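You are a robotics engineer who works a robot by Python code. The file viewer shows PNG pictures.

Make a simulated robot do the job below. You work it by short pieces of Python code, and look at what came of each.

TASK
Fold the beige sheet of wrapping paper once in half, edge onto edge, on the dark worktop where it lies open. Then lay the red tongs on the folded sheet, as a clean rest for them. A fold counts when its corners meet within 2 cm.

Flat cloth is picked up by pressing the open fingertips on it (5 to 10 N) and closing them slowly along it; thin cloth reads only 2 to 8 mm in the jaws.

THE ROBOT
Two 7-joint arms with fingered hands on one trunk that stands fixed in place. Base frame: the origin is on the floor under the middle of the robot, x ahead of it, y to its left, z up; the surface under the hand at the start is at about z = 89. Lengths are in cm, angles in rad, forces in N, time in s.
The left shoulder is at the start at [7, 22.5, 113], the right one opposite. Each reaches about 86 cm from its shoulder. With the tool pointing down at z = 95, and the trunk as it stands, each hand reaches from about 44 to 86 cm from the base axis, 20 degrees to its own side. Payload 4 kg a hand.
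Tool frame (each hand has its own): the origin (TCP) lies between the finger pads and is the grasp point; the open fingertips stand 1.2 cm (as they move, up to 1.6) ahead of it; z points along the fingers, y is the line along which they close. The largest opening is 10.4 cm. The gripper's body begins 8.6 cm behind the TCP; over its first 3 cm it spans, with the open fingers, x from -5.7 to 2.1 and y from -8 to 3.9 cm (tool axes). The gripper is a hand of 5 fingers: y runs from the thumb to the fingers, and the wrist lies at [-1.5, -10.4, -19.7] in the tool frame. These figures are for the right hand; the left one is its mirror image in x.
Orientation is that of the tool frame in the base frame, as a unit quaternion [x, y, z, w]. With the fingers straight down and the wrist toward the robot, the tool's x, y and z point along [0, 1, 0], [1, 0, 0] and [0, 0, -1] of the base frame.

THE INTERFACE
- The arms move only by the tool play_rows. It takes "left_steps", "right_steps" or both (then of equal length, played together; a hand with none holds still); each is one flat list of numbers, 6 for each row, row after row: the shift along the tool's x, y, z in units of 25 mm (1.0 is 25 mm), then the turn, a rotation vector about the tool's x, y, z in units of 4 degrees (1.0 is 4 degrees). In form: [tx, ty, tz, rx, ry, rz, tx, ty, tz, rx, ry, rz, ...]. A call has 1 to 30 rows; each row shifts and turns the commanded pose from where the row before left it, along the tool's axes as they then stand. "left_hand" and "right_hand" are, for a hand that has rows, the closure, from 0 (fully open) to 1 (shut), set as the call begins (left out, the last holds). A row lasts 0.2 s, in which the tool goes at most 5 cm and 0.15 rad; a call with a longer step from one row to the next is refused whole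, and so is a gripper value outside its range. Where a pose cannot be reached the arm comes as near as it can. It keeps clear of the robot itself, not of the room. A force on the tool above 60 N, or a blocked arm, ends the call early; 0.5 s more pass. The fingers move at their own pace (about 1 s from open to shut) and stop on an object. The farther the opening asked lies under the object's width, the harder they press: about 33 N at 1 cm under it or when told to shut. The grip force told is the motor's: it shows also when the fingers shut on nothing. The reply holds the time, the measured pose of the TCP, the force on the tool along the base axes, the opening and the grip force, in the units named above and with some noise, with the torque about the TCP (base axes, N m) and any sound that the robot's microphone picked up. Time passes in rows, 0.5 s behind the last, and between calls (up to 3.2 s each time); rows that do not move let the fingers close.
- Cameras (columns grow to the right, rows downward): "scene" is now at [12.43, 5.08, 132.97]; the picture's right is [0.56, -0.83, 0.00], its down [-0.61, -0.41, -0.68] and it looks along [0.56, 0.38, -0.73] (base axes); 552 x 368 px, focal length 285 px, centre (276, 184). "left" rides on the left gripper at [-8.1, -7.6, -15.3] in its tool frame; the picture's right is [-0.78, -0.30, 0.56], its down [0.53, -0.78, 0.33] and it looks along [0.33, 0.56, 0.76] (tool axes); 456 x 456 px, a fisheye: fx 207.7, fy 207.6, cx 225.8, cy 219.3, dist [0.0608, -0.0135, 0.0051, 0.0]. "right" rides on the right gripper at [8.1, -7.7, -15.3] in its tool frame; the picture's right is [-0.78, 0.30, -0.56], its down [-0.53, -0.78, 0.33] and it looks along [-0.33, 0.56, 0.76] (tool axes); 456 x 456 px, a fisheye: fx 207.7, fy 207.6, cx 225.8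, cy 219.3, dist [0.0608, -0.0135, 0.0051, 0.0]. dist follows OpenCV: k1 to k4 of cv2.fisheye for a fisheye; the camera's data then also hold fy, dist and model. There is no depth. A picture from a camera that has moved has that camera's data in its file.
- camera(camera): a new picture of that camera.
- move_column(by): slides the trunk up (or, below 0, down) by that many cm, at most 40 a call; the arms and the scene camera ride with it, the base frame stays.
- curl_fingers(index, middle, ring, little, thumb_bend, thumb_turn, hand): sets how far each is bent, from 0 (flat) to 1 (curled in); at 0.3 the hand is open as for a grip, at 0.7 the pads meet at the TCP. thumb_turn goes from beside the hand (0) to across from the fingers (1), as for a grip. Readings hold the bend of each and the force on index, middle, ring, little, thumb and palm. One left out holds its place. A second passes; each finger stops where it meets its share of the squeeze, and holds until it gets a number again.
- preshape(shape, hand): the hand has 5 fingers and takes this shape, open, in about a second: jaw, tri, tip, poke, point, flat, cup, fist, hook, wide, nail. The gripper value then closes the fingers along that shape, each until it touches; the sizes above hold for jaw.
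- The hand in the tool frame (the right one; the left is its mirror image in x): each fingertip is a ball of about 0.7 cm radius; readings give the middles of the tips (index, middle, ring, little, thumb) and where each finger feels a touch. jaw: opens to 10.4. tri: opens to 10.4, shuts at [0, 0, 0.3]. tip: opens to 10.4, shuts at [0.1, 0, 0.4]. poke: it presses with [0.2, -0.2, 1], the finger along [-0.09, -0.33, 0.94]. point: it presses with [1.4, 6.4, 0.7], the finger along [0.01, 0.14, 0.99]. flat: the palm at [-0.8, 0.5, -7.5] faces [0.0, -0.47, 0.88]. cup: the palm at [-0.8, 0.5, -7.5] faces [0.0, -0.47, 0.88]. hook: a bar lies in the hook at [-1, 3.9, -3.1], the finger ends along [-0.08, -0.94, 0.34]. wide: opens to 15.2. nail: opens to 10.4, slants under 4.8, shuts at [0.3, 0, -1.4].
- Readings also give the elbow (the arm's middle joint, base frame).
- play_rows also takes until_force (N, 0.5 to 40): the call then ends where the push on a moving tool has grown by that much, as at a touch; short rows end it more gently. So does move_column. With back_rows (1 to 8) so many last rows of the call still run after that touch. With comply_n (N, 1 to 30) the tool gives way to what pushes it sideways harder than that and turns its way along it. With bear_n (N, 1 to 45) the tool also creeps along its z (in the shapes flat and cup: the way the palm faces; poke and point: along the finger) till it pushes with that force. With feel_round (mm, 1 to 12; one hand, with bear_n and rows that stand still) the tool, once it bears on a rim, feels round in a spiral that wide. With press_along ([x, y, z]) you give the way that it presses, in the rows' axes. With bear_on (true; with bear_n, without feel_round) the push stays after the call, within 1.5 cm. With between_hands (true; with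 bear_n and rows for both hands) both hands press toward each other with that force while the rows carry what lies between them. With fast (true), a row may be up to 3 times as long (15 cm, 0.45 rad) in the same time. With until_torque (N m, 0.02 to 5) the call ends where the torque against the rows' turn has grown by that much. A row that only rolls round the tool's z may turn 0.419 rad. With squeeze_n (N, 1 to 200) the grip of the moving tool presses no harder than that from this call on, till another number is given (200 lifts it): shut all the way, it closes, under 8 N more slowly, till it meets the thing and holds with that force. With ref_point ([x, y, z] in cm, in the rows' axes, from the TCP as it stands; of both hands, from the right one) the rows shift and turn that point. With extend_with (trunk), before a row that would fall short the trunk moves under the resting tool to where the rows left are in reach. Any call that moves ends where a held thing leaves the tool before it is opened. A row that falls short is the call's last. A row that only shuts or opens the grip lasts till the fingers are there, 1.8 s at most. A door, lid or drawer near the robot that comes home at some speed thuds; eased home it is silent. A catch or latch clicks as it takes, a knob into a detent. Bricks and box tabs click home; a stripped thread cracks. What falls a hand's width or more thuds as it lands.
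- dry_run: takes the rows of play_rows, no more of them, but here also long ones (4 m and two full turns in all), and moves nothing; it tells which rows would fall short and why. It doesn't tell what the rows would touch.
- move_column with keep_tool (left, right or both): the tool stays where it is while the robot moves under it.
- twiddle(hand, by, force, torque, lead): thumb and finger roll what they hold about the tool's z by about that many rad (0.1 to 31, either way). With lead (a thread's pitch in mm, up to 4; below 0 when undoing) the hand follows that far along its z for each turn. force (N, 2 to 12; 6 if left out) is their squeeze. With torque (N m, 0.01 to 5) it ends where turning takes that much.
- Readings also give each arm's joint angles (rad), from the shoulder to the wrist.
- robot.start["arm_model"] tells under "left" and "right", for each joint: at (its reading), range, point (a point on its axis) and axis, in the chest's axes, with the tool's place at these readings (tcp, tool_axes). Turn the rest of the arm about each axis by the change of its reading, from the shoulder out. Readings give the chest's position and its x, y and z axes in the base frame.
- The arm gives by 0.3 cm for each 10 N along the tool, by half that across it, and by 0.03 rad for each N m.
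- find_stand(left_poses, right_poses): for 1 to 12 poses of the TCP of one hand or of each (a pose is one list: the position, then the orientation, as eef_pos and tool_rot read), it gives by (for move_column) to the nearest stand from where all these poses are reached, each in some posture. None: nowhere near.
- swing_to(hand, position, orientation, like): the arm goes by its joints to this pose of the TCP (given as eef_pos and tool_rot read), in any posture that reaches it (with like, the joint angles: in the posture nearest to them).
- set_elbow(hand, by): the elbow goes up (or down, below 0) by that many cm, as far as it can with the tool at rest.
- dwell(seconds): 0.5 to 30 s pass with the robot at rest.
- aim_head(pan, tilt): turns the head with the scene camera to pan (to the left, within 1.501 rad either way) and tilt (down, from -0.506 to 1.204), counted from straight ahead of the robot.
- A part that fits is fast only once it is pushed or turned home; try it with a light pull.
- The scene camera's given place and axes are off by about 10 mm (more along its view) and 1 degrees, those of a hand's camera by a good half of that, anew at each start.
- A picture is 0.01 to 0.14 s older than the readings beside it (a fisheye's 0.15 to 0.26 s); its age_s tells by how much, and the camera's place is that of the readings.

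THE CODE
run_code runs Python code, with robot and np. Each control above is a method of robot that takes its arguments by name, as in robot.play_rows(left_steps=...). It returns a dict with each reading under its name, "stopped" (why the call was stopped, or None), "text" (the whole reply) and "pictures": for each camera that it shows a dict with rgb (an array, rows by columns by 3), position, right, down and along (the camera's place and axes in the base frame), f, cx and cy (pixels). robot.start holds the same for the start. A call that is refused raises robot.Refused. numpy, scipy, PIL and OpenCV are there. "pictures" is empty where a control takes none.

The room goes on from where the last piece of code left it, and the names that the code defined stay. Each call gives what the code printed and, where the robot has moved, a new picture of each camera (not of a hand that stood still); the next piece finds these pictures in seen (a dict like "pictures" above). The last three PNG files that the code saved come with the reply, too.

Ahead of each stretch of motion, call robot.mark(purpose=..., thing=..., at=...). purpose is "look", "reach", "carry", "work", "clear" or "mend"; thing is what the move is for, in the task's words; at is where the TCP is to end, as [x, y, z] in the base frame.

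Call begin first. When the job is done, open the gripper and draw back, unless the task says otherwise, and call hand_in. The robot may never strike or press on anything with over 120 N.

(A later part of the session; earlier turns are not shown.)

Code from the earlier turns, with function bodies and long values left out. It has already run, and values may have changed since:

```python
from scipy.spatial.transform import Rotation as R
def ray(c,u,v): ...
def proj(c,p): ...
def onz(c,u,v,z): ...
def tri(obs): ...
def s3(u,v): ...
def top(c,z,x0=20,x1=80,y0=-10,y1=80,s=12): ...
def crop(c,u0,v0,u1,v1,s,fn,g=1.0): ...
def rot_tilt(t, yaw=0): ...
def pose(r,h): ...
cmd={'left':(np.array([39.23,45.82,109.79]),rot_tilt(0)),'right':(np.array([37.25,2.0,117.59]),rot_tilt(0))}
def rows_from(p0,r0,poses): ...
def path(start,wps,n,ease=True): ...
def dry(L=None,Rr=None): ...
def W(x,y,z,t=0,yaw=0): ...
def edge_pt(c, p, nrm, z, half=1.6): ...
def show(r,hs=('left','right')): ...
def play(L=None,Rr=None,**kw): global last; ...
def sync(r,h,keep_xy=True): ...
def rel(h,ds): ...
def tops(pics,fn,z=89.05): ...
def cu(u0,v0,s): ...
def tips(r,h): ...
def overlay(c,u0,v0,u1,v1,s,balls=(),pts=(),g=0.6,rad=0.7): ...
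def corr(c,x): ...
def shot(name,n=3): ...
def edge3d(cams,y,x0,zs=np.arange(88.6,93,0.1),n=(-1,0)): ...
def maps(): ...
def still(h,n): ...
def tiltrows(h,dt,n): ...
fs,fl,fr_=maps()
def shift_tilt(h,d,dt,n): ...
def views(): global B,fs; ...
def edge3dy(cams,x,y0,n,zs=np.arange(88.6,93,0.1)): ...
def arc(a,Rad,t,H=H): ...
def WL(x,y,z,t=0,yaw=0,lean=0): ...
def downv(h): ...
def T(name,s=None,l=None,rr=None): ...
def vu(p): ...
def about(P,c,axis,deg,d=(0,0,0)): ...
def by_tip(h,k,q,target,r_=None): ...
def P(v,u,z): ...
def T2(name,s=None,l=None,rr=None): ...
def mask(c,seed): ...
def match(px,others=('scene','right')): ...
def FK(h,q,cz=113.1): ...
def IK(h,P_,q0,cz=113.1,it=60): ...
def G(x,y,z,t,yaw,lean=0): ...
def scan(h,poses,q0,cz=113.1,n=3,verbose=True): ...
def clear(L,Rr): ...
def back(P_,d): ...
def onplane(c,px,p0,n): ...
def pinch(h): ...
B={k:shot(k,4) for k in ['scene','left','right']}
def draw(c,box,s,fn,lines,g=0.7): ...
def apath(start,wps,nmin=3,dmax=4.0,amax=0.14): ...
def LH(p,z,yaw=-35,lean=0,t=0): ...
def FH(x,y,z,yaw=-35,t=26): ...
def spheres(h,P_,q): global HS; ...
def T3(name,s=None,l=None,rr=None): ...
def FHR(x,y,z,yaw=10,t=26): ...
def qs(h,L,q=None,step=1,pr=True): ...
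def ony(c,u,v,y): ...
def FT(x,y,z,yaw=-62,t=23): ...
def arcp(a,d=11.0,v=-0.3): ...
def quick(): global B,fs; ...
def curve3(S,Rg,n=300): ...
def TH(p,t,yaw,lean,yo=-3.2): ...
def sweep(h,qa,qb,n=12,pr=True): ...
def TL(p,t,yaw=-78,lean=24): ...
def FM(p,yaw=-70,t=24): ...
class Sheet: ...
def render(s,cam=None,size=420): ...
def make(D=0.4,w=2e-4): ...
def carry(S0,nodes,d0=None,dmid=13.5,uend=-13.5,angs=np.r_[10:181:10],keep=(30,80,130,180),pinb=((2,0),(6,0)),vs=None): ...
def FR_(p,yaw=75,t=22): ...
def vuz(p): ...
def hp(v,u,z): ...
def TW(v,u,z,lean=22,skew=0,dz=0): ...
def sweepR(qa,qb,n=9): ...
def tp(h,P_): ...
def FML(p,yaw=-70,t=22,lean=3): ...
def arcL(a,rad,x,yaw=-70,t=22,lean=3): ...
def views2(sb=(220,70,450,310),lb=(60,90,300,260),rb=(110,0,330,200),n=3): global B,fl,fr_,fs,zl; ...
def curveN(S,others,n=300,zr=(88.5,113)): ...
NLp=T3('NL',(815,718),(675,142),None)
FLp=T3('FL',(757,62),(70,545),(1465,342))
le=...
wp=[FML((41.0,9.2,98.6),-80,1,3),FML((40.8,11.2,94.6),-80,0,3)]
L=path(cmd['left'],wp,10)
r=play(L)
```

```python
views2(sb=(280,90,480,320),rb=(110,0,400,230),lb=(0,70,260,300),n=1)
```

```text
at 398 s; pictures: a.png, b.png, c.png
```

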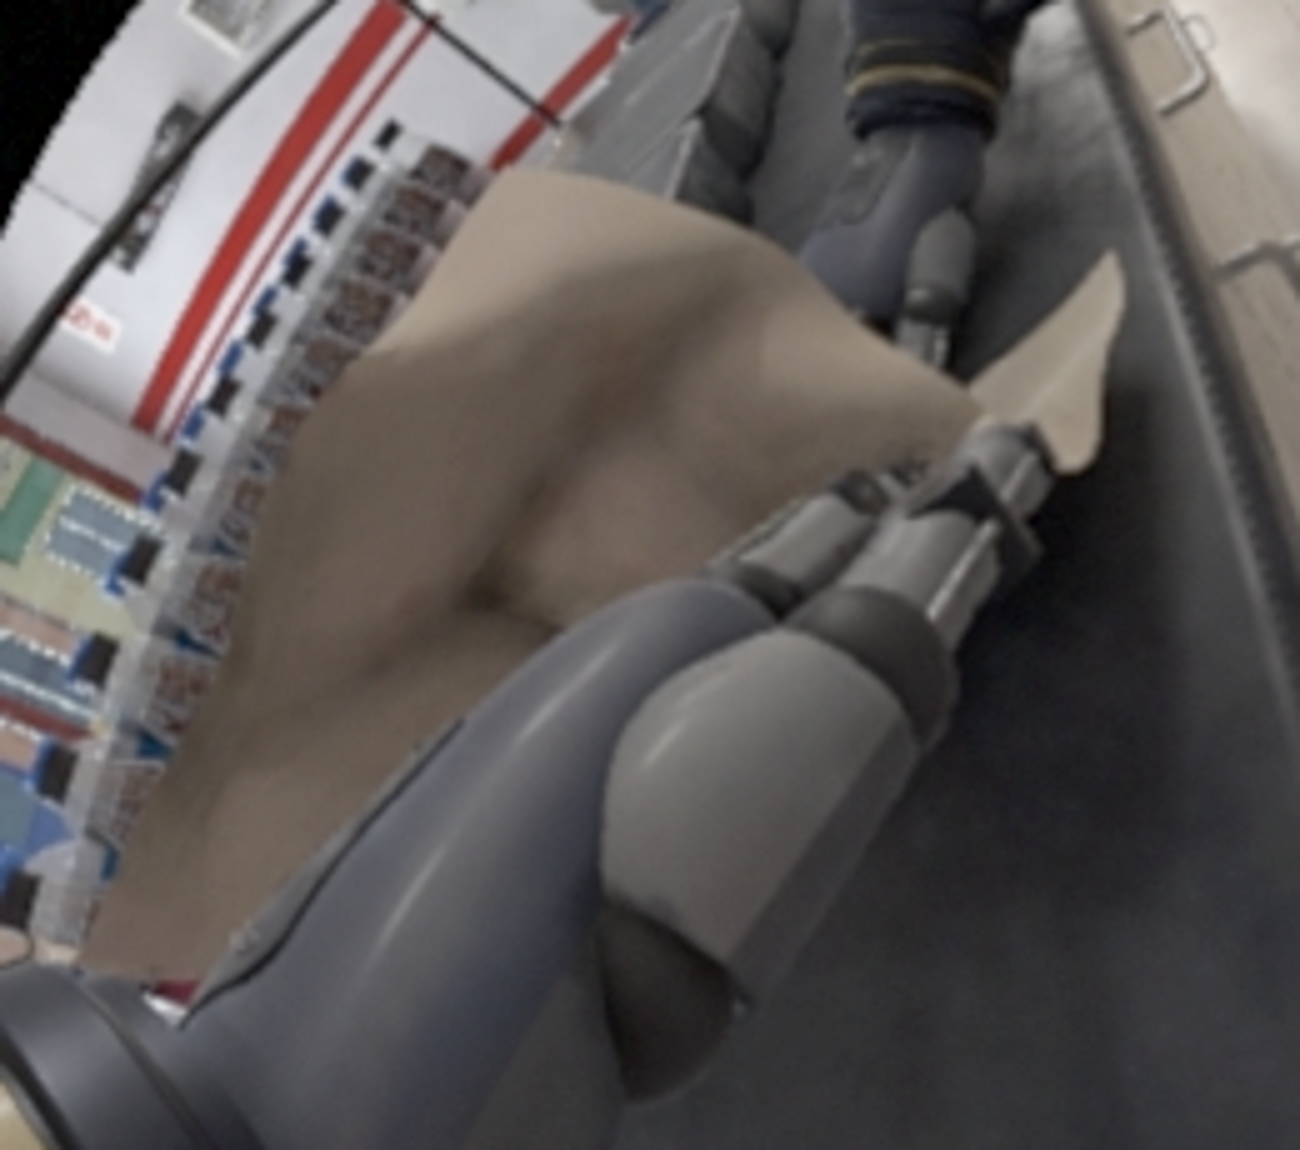

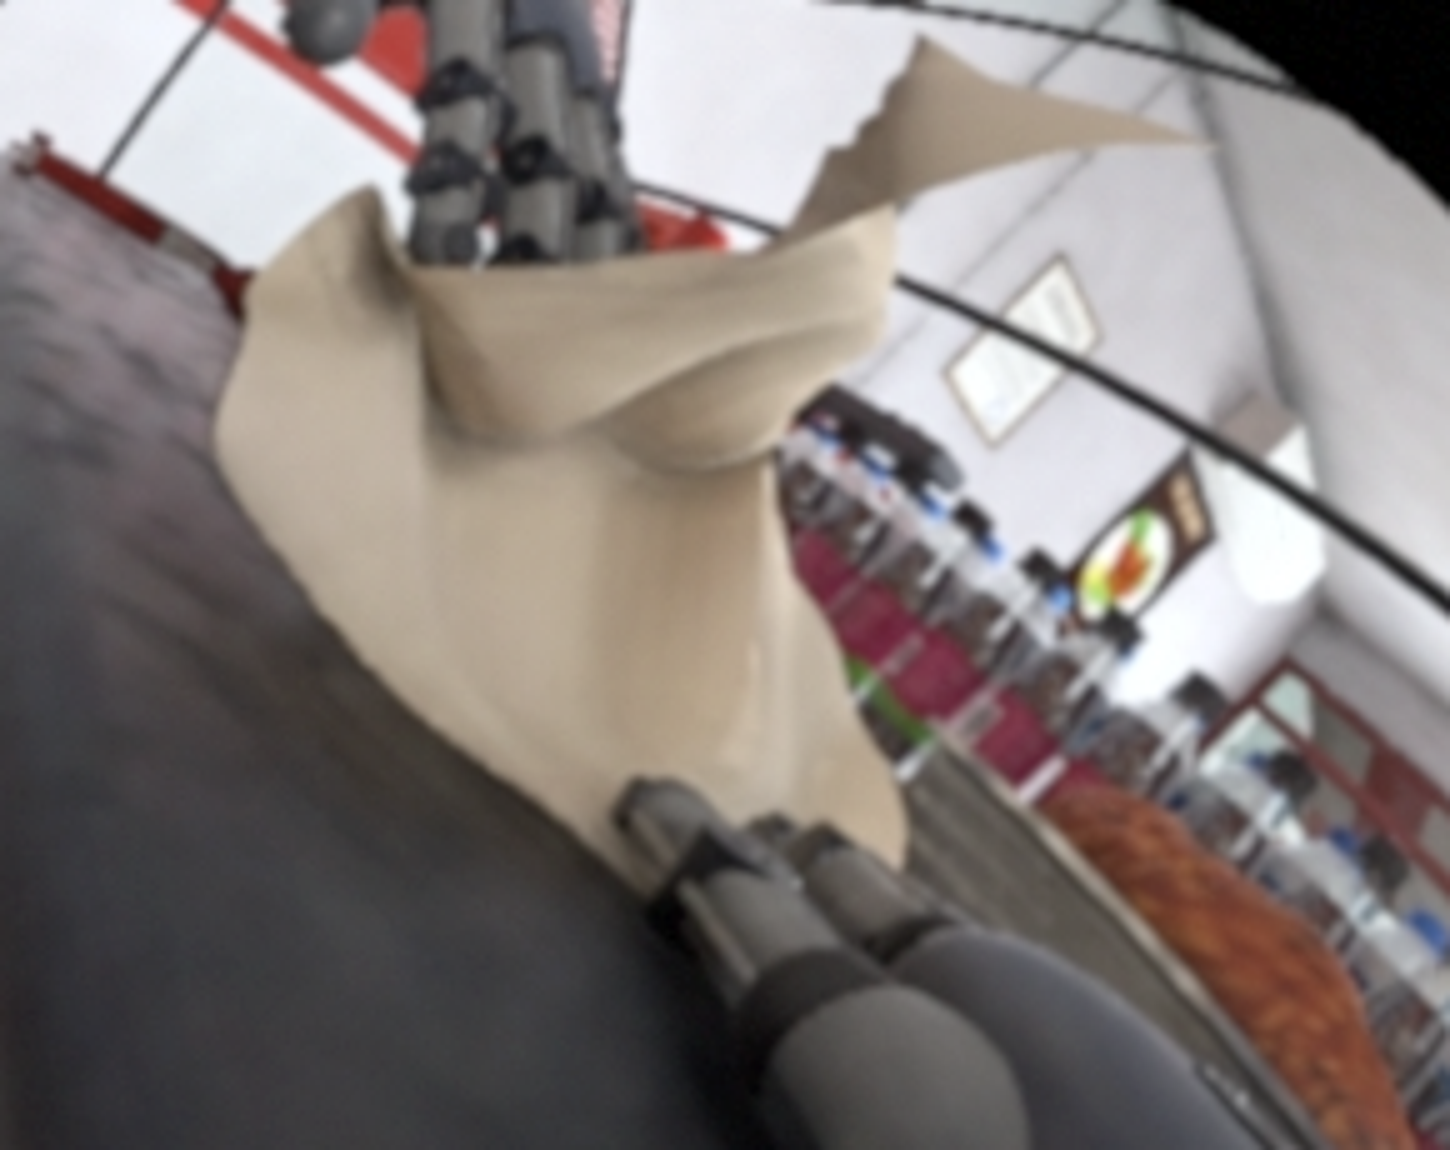

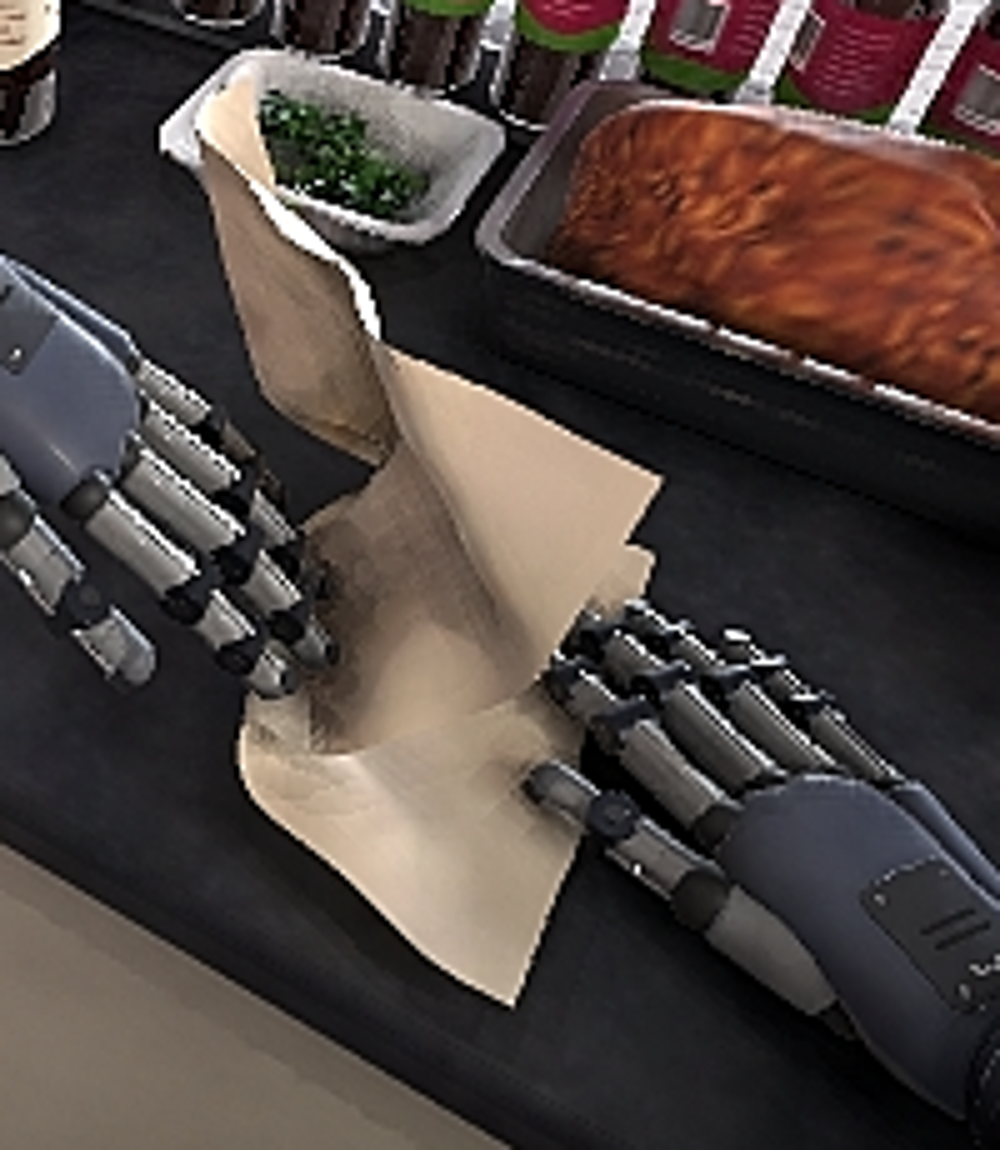

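```python
NLp=T3('NL',(662,480),(508,168),(893,203))
NRp=T3('NR',(514,1005),(1114,252),(215,440))
FLp=T3('FL',(248,78),(75,968),(1212,147))
print('FR',np.round(onz(B['scene'],*fs(657,552),89.3),1))
print('near edge')
near=curveN([(590,600),(530,685),(440,725),(340,755),(270,745),(243,770),(330,860),(430,955)],[(B['left'],fl,[(508,168),(620,185),(750,230),(850,315),(975,400),(1020,425),(1065,472),(1098,450),(1108,350),(1124,300),(1114,252)]),(B['right'],fr_,[(893,203),(770,250),(600,265),(415,265),(385,230),(373,187),(310,225),(248,290),(235,370),(215,440)])])
print('left edge')
le=curveN([(560,425),(460,378),(385,345),(350,275),(275,225),(200,130)],[(B['left'],fl,[(508,168),(440,255),(365,355),(295,435),(245,580),(205,700),(140,830),(75,968)])])
```

```text
NL [ 42.7   5.5 103.2] err 38.4
NR [34.1  1.8 91.6] err 7.2
FL [ 51.8  18.4 109. ] err 44.0
FR [56.5  2.6 89.3]
near edge
(590, 600) [ 41.7   4.4 100.9] [ 4.3 26.9]
(530, 685) [39.8  4.8 98.7] [2.2 0.5]
(440, 725) [38.8  6.6 96.3] [2. 1.]
(340, 755) [37.4  8.8 94.6] [1.3 0.7]
(270, 745) [36.3 10.8 94.9] [0.9 0.4]
(243, 770) [36.  11.3 93.3] [0.5 0.8]
(330, 860) [34.8  7.7 92.9] [1.9 0.2]
(430, 955) [34.3  4.  91.7] [0.2 0.2]
left edge
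(560, 425) [ 43.7   7.  104.8] [0.2]
(460, 378) [ 43.6  10.  105.1] [0.3]
(385, 345) [ 43.4  12.2 105.5] [0.1]
(350, 275) [ 45.7  14.3 105.5] [0.3]
(275, 225) [ 47.   17.4 105.3] [0.2]
(200, 130) [ 49.5  21.4 105.9] [0.1]
at 398 s; pictures: none, as the robot has not moved
```

```python
NLp=T3('NL',(662,480),(508,168),(1212,147))
NLp2=T3('NL s+r',(662,480),None,(1212,147))
FLp=T3('FL',(248,78),(75,968),None)
for p in [NLp2,FLp]+list(le)+list(near):
    print(np.round(p,1),np.round((proj(B['right'],p)-[110,0])*5),np.round((proj(B['left'],p)-[0,70])*5))
```

```text
NL [ 43.2   4.1 104.7] err 1.4
NL s+r [ 43.1   4.1 104.8] err 0.7
FL [ 52.9  21.2 106. ] err 1.8
[ 43.1   4.1 104.8] [1214.  146.] [501. 157.]
[ 52.9  21.2 106. ] [883. 227.] [ 64. 971.]
[ 43.7   7.  104.8] [1096.  125.] [450. 236.]
[ 43.6  10.  105.1] [993.  83.] [398. 309.]
[ 43.4  12.2 105.5] [924.  48.] [352. 365.]
[ 45.7  14.3 105.5] [912. 108.] [265. 516.]
[ 47.   17.4 105.3] [853. 131.] [204. 695.]
[ 49.5  21.4 105.9] [826. 154.] [ 85. 940.]
[ 41.7   4.4 100.9] [1024.  219.] [659. 220.]
[39.8  4.8 98.7] [847. 220.] [778. 239.]
[38.8  6.6 96.3] [634. 264.] [872. 318.]
[37.4  8.8 94.6] [434. 266.] [971. 389.]
[36.3 10.8 94.9] [360. 194.] [1008.  412.]
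[36.  11.3 93.3] [281. 257.] [1065.  466.]
[34.8  7.7 92.9] [255. 280.] [1097.  348.]
[34.3  4.  91.7] [222. 406.] [1119.  281.]
at 398 s; pictures: none, as the robot has not moved
```

```python
def PAD(p,yaw=-45,beta=0,t=24,lean=0):
    d=np.array([np.cos(np.radians(yaw)),np.sin(np.radians(yaw)),0])
    q=R.from_euler('x',beta,degrees=True)*R.from_rotvec(-np.radians(lean)*d)*rot_tilt(t,yaw)
    return by_tip('left',1,q,p)
print(r['chest position'],r['left_joint angles'])
for yw in (-50,-42):
    wp=[FML((41,14.5,98.5),-76,6,3),PAD((45,19.5,101.5),-60,10),PAD((49.5,19,104),yw,10),PAD((49.5,11,107.5),yw,20),PAD((49,3.5,106.5),yw,30),PAD((49,5,100),yw,30),PAD((48.5,8,93),yw,25),PAD((48.5,8,90.3),yw,10)]
    print('yaw',yw)
    cur_=cmd['left']; q_=None
    for w_ in wp:
        L=path(cur_,[w_],5,ease=False); o=qs('left',L,q=q_,pr=False); q_=o[-1][0]; cur_=w_
        print(np.round(q_,2),round(o[-1][1],2),round(o[-1][2],2),np.round(tp('left',w_),1).tolist())
    print(dry(wp))
```

```text
[-0.15, 0.1, 113.42] [1.349, 1.337, -1.37, 2.189, 1.934, -1.07, -0.637]
yaw -50
[ 1.36  1.49 -1.33  2.19  2.1  -1.04 -0.75] 0.0 0.33 [[38.6, 15.0, 99.2], [41.0, 14.5, 98.5], [42.9, 15.9, 98.8], [44.4, 18.7, 99.8], [34.7, 18.4, 101.0]]
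[ 1.33  1.71 -1.36  2.25  2.1  -0.73 -0.79] 0.0 0.26 [[42.5, 19.4, 101.7], [45.0, 19.5, 101.5], [46.4, 21.4, 102.0], [46.9, 24.6, 102.8], [37.6, 21.7, 102.4]]
[ 1.34  1.62 -1.28  2.29  1.78 -0.68 -0.34] 0.0 0.22 [[47.0, 18.4, 104.1], [49.5, 19.0, 104.0], [50.5, 21.1, 104.5], [50.5, 24.3, 105.4], [41.8, 19.9, 104.6]]
[ 1.51  1.29 -1.16  2.38  1.47 -1.08  0.17] 0.0 0.13 [[47.0, 10.4, 107.5], [49.5, 11.0, 107.5], [50.5, 13.0, 108.4], [50.5, 16.0, 109.8], [41.8, 11.7, 108.3]]
[ 1.64  0.9  -1.23  2.38  1.3  -1.39  0.45] 0.0 0.14 [[46.5, 2.9, 106.4], [49.0, 3.5, 106.5], [50.0, 5.3, 107.7], [50.0, 8.0, 109.6], [41.3, 4.1, 107.4]]
[ 1.48  0.99 -1.32  2.44  1.1  -1.28  0.44] 0.0 0.07 [[46.5, 4.4, 99.9], [49.0, 5.0, 100.0], [50.0, 6.8, 101.2], [50.0, 9.5, 103.1], [41.3, 5.6, 100.9]]
[ 1.25  1.18 -1.42  2.46  0.85 -0.98  0.4 ] 0.0 0.05 [[46.0, 7.4, 93.0], [48.5, 8.0, 93.0], [49.5, 9.9, 94.1], [49.5, 12.8, 95.7], [40.8, 8.7, 93.8]]
[ 1.02  1.27 -1.46  2.37  0.64 -0.55  0.51] 0.0 0.14 [[46.0, 7.4, 90.4], [48.5, 8.0, 90.3], [49.5, 10.1, 90.8], [49.5, 13.3, 91.7], [40.8, 8.9, 90.9]]
every row is in reach
left fingertips at the last pose, as now bent (base frame): [[45.9, 7.5, 90.3], [48.3, 7.9, 90.3], [49.3, 10.0, 90.8], [49.4, 13.4, 91.6], [40.7, 8.9, 90.9]]
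yaw -42
[ 1.36  1.49 -1.33  2.19  2.1  -1.04 -0.75] 0.0 0.33 [[38.6, 15.0, 99.2], [41.0, 14.5, 98.5], [42.9, 15.9, 98.8], [44.4, 18.7, 99.8], [34.7, 18.4, 101.0]]
[ 1.33  1.71 -1.36  2.25  2.1  -0.73 -0.79] 0.0 0.26 [[42.5, 19.4, 101.7], [45.0, 19.5, 101.5], [46.4, 21.4, 102.0], [46.9, 24.6, 102.8], [37.6, 21.7, 102.4]]
[ 1.32  1.65 -1.27  2.42  1.45 -0.64  0.05] 0.0 0.1 [[47.1, 18.1, 104.1], [49.5, 19.0, 104.0], [50.2, 21.2, 104.6], [49.7, 24.4, 105.4], [41.7, 18.8, 104.4]]
[ 1.49  1.25 -1.14  2.49  1.26 -1.16  0.44] 0.0 0.03 [[47.1, 10.1, 107.4], [49.5, 11.0, 107.5], [50.2, 13.1, 108.4], [49.7, 16.1, 109.8], [41.7, 10.7, 107.9]]
[ 1.62  0.83 -1.23  2.46  1.15 -1.52  0.66] 0.0 0.06 [[46.6, 2.6, 106.2], [49.0, 3.5, 106.5], [49.7, 5.4, 107.8], [49.2, 8.1, 109.6], [41.2, 3.2, 106.8]]
[ 1.46  0.92 -1.35  2.51  0.91 -1.42  0.66] 0.4 0.0 [[46.6, 4.1, 99.7], [49.0, 5.0, 100.0], [49.7, 6.9, 101.3], [49.2, 9.6, 103.1], [41.2, 4.7, 100.3]]
[ 1.21  1.12 -1.46  2.51  0.6  -1.13  0.66] 1.59 0.0 [[46.1, 7.1, 92.8], [48.5, 8.0, 93.0], [49.2, 10.0, 94.1], [48.7, 12.9, 95.7], [40.7, 7.7, 93.4]]
[ 0.98  1.23 -1.48  2.45  0.31 -0.73  0.85] 0.0 0.06 [[46.1, 7.1, 90.4], [48.5, 8.0, 90.3], [49.2, 10.2, 90.9], [48.7, 13.4, 91.7], [40.7, 7.8, 90.7]]
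left hand would fall short: row 7, 8 (row 7: joint 4 at its end (1 is at the shoulder); short by 8.1 cm and 0.087 rad; another posture of the arm reaches the last pose; with extend_with the robot looks for a place from which the rows are in reach)
left fingertips at the last pose, as now bent (base frame): [[46.0, 7.1, 90.2], [48.3, 7.9, 90.3], [49.1, 10.1, 90.8], [48.7, 13.5, 91.6], [40.7, 7.8, 90.7]]
at 398 s; pictures: scene
```

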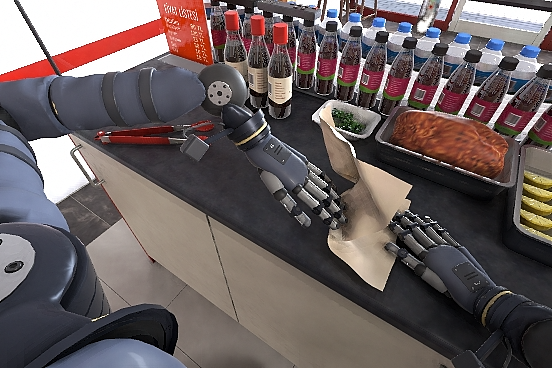

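```python
wp=[FML((41.3,14.6,98.4),-76,6,3),PAD((45.5,18.3,101.3),-62,10),PAD((50.5,17.8,103.6),-53,10)]
L=apath(cmd['left'],wp,14,2.5,0.1)
print(len(L),dry(L)); clear(L,None)
robot.mark(purpose='mend',thing='beige sheet of wrapping paper',at=[float(x) for x in L[-1][0]])
r=play(L); show(r); print(np.round(tips(r,'left'),1))
views2(sb=(260,60,480,310),rb=(110,0,400,230),lb=(30,70,290,290),n=1)
```

```text
14 every row is in reach
left fingertips at the last pose, as now bent (base frame): [[47.9, 17.4, 103.6], [50.3, 17.8, 103.6], [51.5, 19.8, 104.1], [51.8, 23.1, 104.8], [42.8, 19.1, 104.3]]
gap between the arms: [10.0, 10.9, 12.0, 13.1, 14.0, 15.0, 15.9, 16.6, 17.1, 17.1, 17.2, 17.2, 17.2, 17.2] 
lowest non-tip part: 86.3
t 401.8 stopped None
left pos [44.11 25.23 98.63] cmd [44.24 25.17 98.78] roterr deg [-0.24  0.16  0.14] F [-0.2, -1.1, 0.0] M [-0.05, -0.01, -0.02] w 0.0 gf 0.0
   ff [0.0, 0.0, 0.1, 0.0, 0.0, 0.0] tips [[-1.21, 9.64, -2.51], [1.14, 10.58, -1.89], [3.27, 9.85, -2.42], [5.43, 7.51, -3.71], [-4.17, 5.56, -4.63]] elbow [9.54, 55.29, 113.25]
right pos [45.11 -2.08 83.38] cmd [45.05 -1.93 83.06] roterr deg [ 2.23 -1.57  0.29] F [2.2, -1.0, 17.5] M [1.22, -0.56, -0.1] w 0.0 gf 0.0
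   ff [0.1, 0.2, 0.0, 0.0, 0.0, 0.0] tips [[1.18, 9.57, -2.41], [-1.0, 10.64, -2.03], [-3.2, 9.76, -2.39], [-5.45, 7.56, -3.56], [4.17, 5.65, -4.71]] elbow [26.86, -46.42, 102.94]
[[ 47.9  17.3 103.6]
 [ 50.4  17.9 103.5]
 [ 51.6  19.8 104. ]
 [ 51.7  23.2 104.8]
 [ 42.7  19.1 104.2]]
at 402 s; pictures: scene, right, left, a.png, b.png, c.png
```

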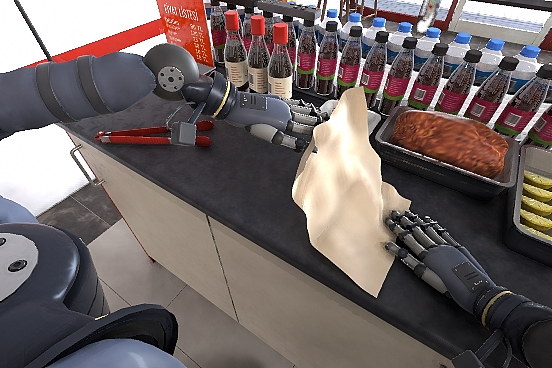

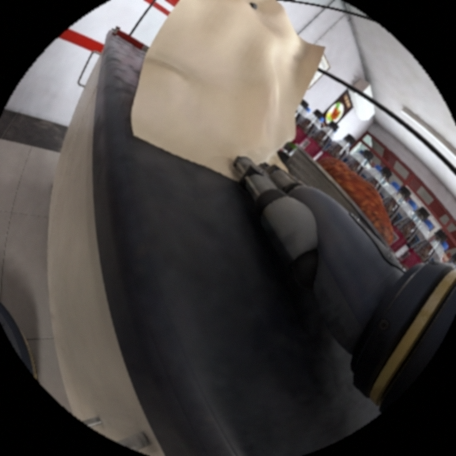

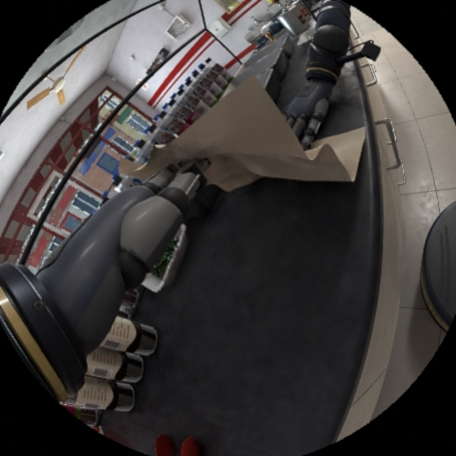

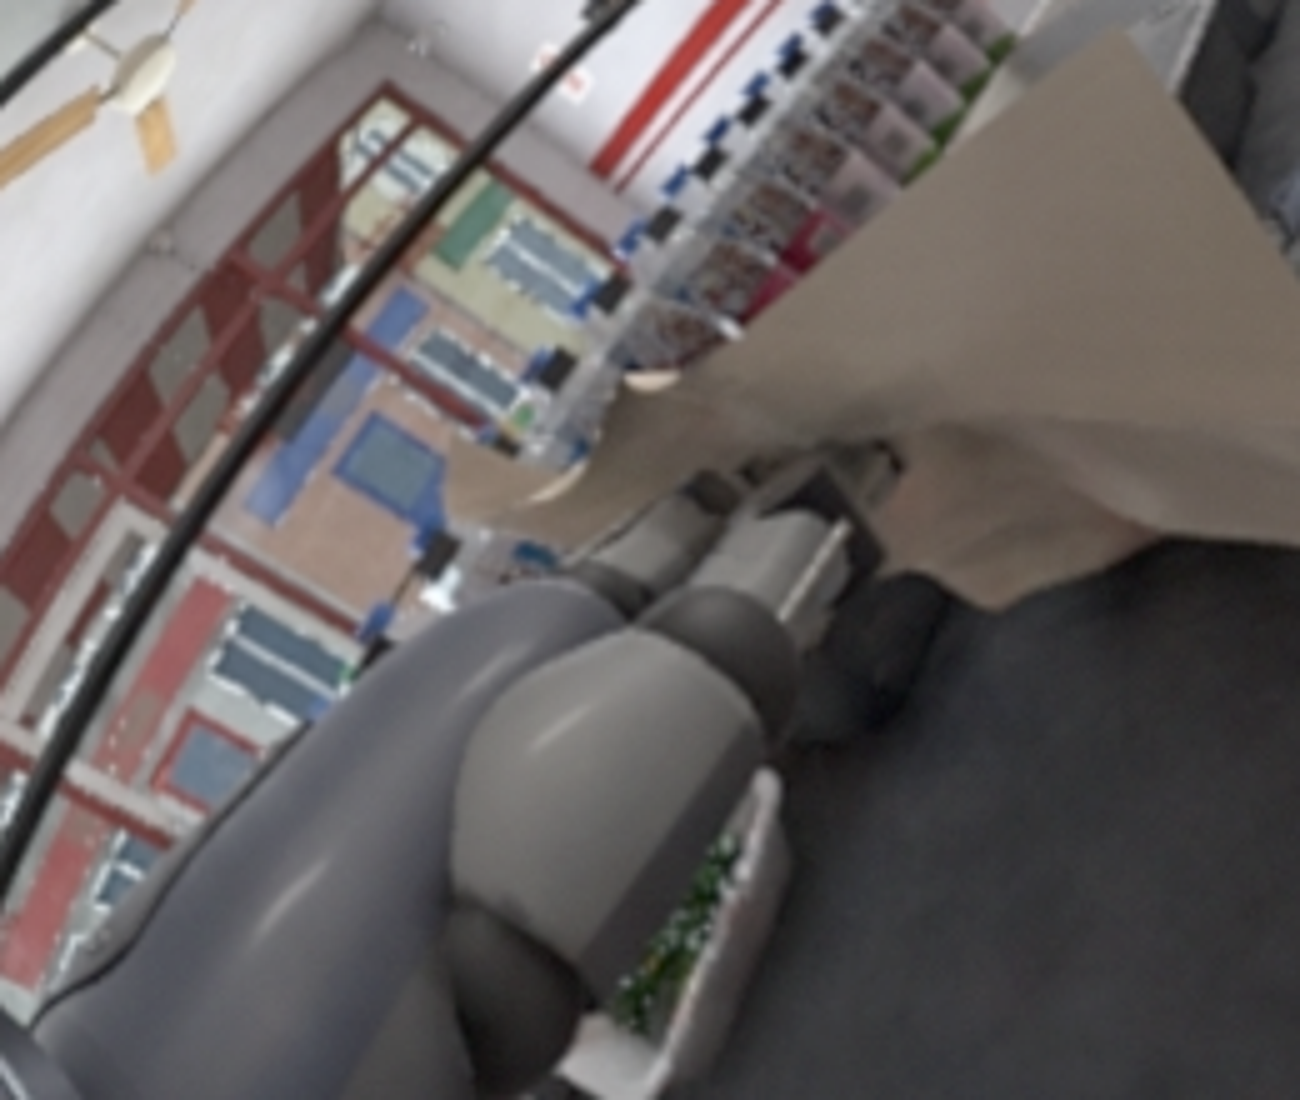

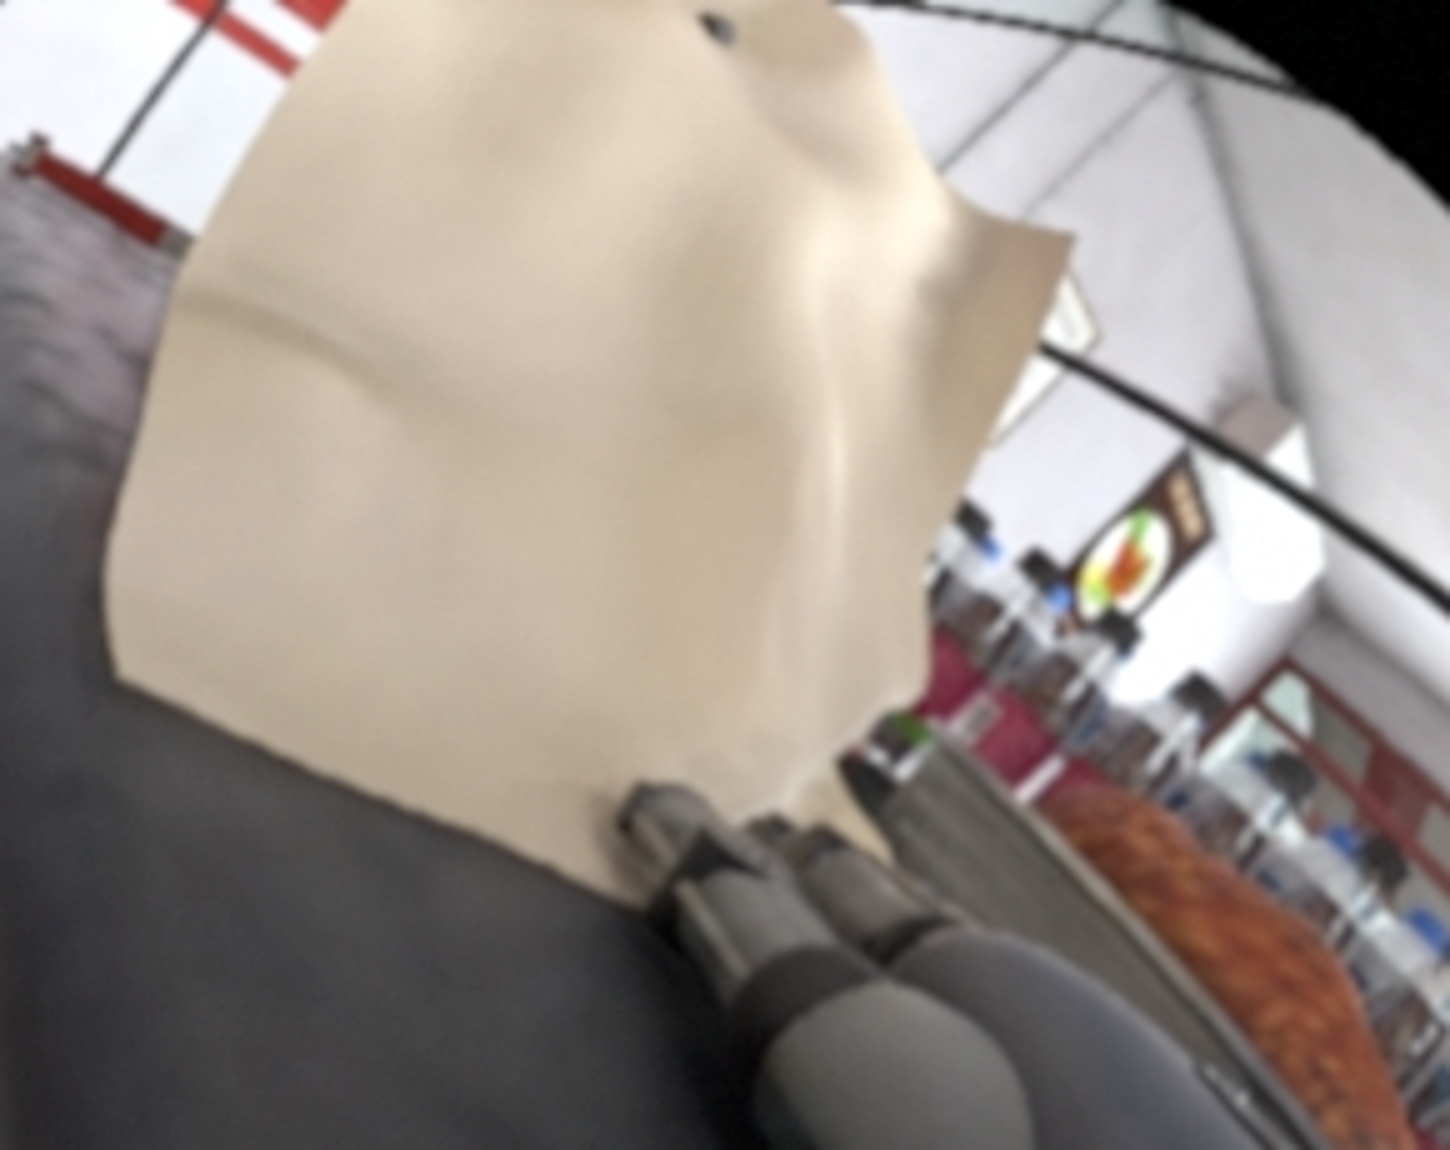

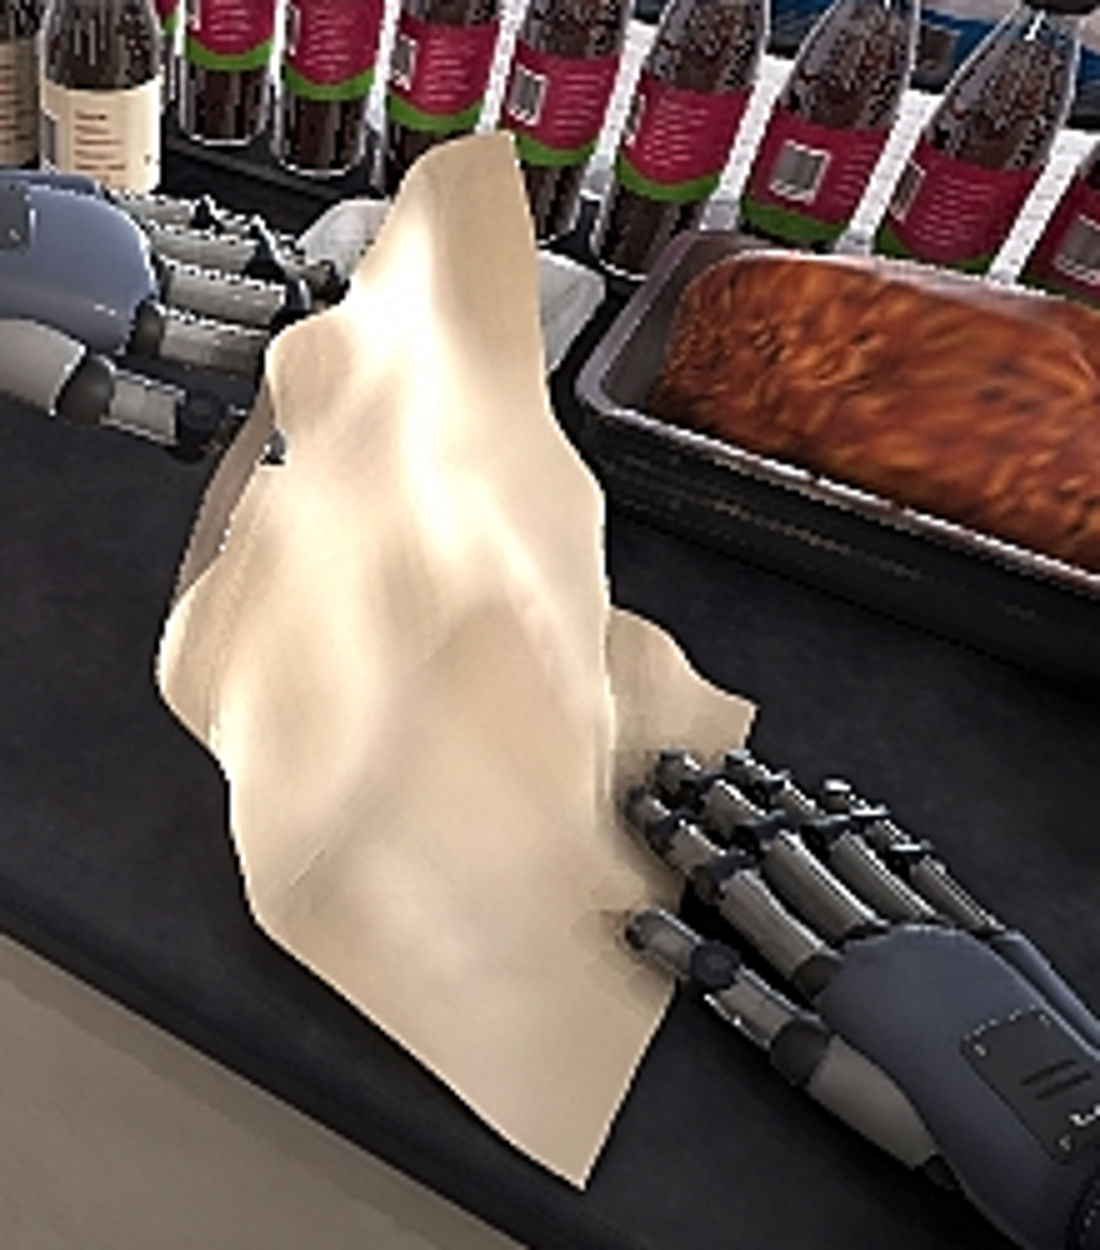

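```python
NLp=T3('NL',(222,550),(1122,28),None)
FLp=T3('FL',(512,130),(448,445),(1074,236))
NRp=T3('NR',(582,1188),None,(120,680))
le=curveN([(245,490),(270,400),(268,350),(300,320),(350,290),(385,215),(430,150)],[(B['left'],fl,[(1122,28),(1000,110),(860,230),(740,340),(680,370),(625,380),(600,440),(575,475),(530,470),(448,445)])])
flL=lambda u,v:(u,v)
near=curveN([(175,610),(160,690),(215,760),(235,840),(265,925),(400,1040),(500,1135)],[(B['left'],flL,[(254.4,75.6),(275,103),(290,125),(303,150),(325,143),(342,163),(355,181),(360,155),(365,127)])])
far=curveN([(535,230),(548,400),(600,490),(608,600)],[(B['right'],fr_,[(1074,236),(1030,370),(970,490),(925,580),(922,690),(835,760)])])
```

```text
NL [ 35.8  16.7 106.8] err 2.2
FL [ 55.4  17.3 109.8] err 1.2
NR [34.1  1.6 89.3] err 0.5
(245, 490) [ 38.3  17.4 106.9] [0.2]
(270, 400) [ 42.1  18.7 106.9] [0.3]
(268, 350) [ 43.4  19.5 107.6] [0.2]
(300, 320) [ 45.1  19.4 107.7] [0.2]
(350, 290) [ 48.   19.1 107.2] [0.1]
(385, 215) [ 50.4  19.2 108.7] [0.2]
(430, 150) [ 52.6  18.9 110. ] [4.9]
(175, 610) [ 35.3  17.8 104.5] [0.2]
(160, 690) [ 35.1  17.9 101.2] [0.2]
(215, 760) [35.  15.9 99.5] [0.1]
(235, 840) [34.9 14.9 96.2] [0.1]
(265, 925) [33.5 12.9 95. ] [0.]
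(400, 1040) [34.1  8.2 91.7] [0.2]
(500, 1135) [34.6  4.4 88.5] [1.5]
(535, 230) [ 56.3  15.9 106.2] [0.1]
(548, 400) [63.9 15.3 94. ] [0.]
(600, 490) [52.3 10.5 99.8] [0.]
(608, 600) [54.8  9.1 92.9] [0.2]
at 402 s; pictures: none, as the robot has not moved
```

```python
wp=[PAD((50.5,13.9,105.6),-53,16,24,-2),PAD((50.5,9.2,106.4),-54,22,24,-4),PAD((50.5,4.8,105.2),-55,27,24,-7)]
L=apath(cmd['left'],wp,14,2.0,0.1)
print(len(L),dry(L)); clear(L,None); qs('left',L,step=5)
robot.mark(purpose='work',thing='beige sheet of wrapping paper',at=[float(x) for x in L[-1][0]])
r=play(L); show(r); print(np.round(tips(r,'left'),1))
views2(sb=(290,50,510,310),rb=(110,0,420,230),lb=(60,40,380,280),n=1)
```

```text
14 every row is in reach
left fingertips at the last pose, as now bent (base frame): [[47.8, 4.5, 104.8], [50.4, 4.8, 105.1], [51.5, 6.4, 106.3], [51.9, 9.2, 108.3], [42.8, 6.3, 105.7]]
gap between the arms: [17.2, 17.1, 17.0, 16.9, 16.7, 16.5, 16.3, 16.1, 15.7, 15.2, 14.8, 14.1, 13.5, 13.1] 
lowest non-tip part: 86.3
   [ 1.34  1.54 -1.26  2.24  1.78 -0.73 -0.36] 0.0 0.27
   [ 1.44  1.37 -1.2   2.31  1.55 -0.94 -0.07] 0.0 0.2
   [ 1.55  1.1  -1.21  2.33  1.37 -1.19  0.13] 0.0 0.19
   [ 1.57  1.   -1.24  2.32  1.3  -1.25  0.18] 0.0 0.19
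t 405.4 stopped None
left pos [ 44.89  14.   102.72] cmd [ 45.07  13.87 102.95] roterr deg [-0.18  0.04  0.11] F [0.2, -0.7, 0.0] M [0.0, 0.01, 0.0] w 0.0 gf 0.0
   ff [0.0, 0.0, 0.1, 0.1, 0.0, 0.1] tips [[-1.21, 9.64, -2.51], [1.14, 10.58, -1.89], [3.27, 9.85, -2.42], [5.43, 7.51, -3.71], [-4.17, 5.56, -4.63]] elbow [26.3, 49.49, 114.4]
right pos [44.75 -1.94 83.38] cmd [45.05 -1.93 83.06] roterr deg [ 2.87 -0.48 -0.08] F [1.0, -0.8, 18.5] M [1.25, -0.78, -0.2] w 0.0 gf 0.1
   ff [0.2, 0.5, 0.3, 0.0, 0.0, 0.0] tips [[1.19, 9.52, -2.54], [-1.06, 10.73, -1.97], [-3.31, 9.74, -2.37], [-5.45, 7.56, -3.56], [4.17, 5.65, -4.71]] elbow [26.89, -46.36, 102.91]
[[ 47.8   4.6 104.7]
 [ 50.3   4.9 105. ]
 [ 51.5   6.5 106.3]
 [ 51.7   9.3 108.2]
 [ 42.7   6.5 105.6]]
at 406 s; pictures: scene, right, left, a.png, b.png, c.png
```

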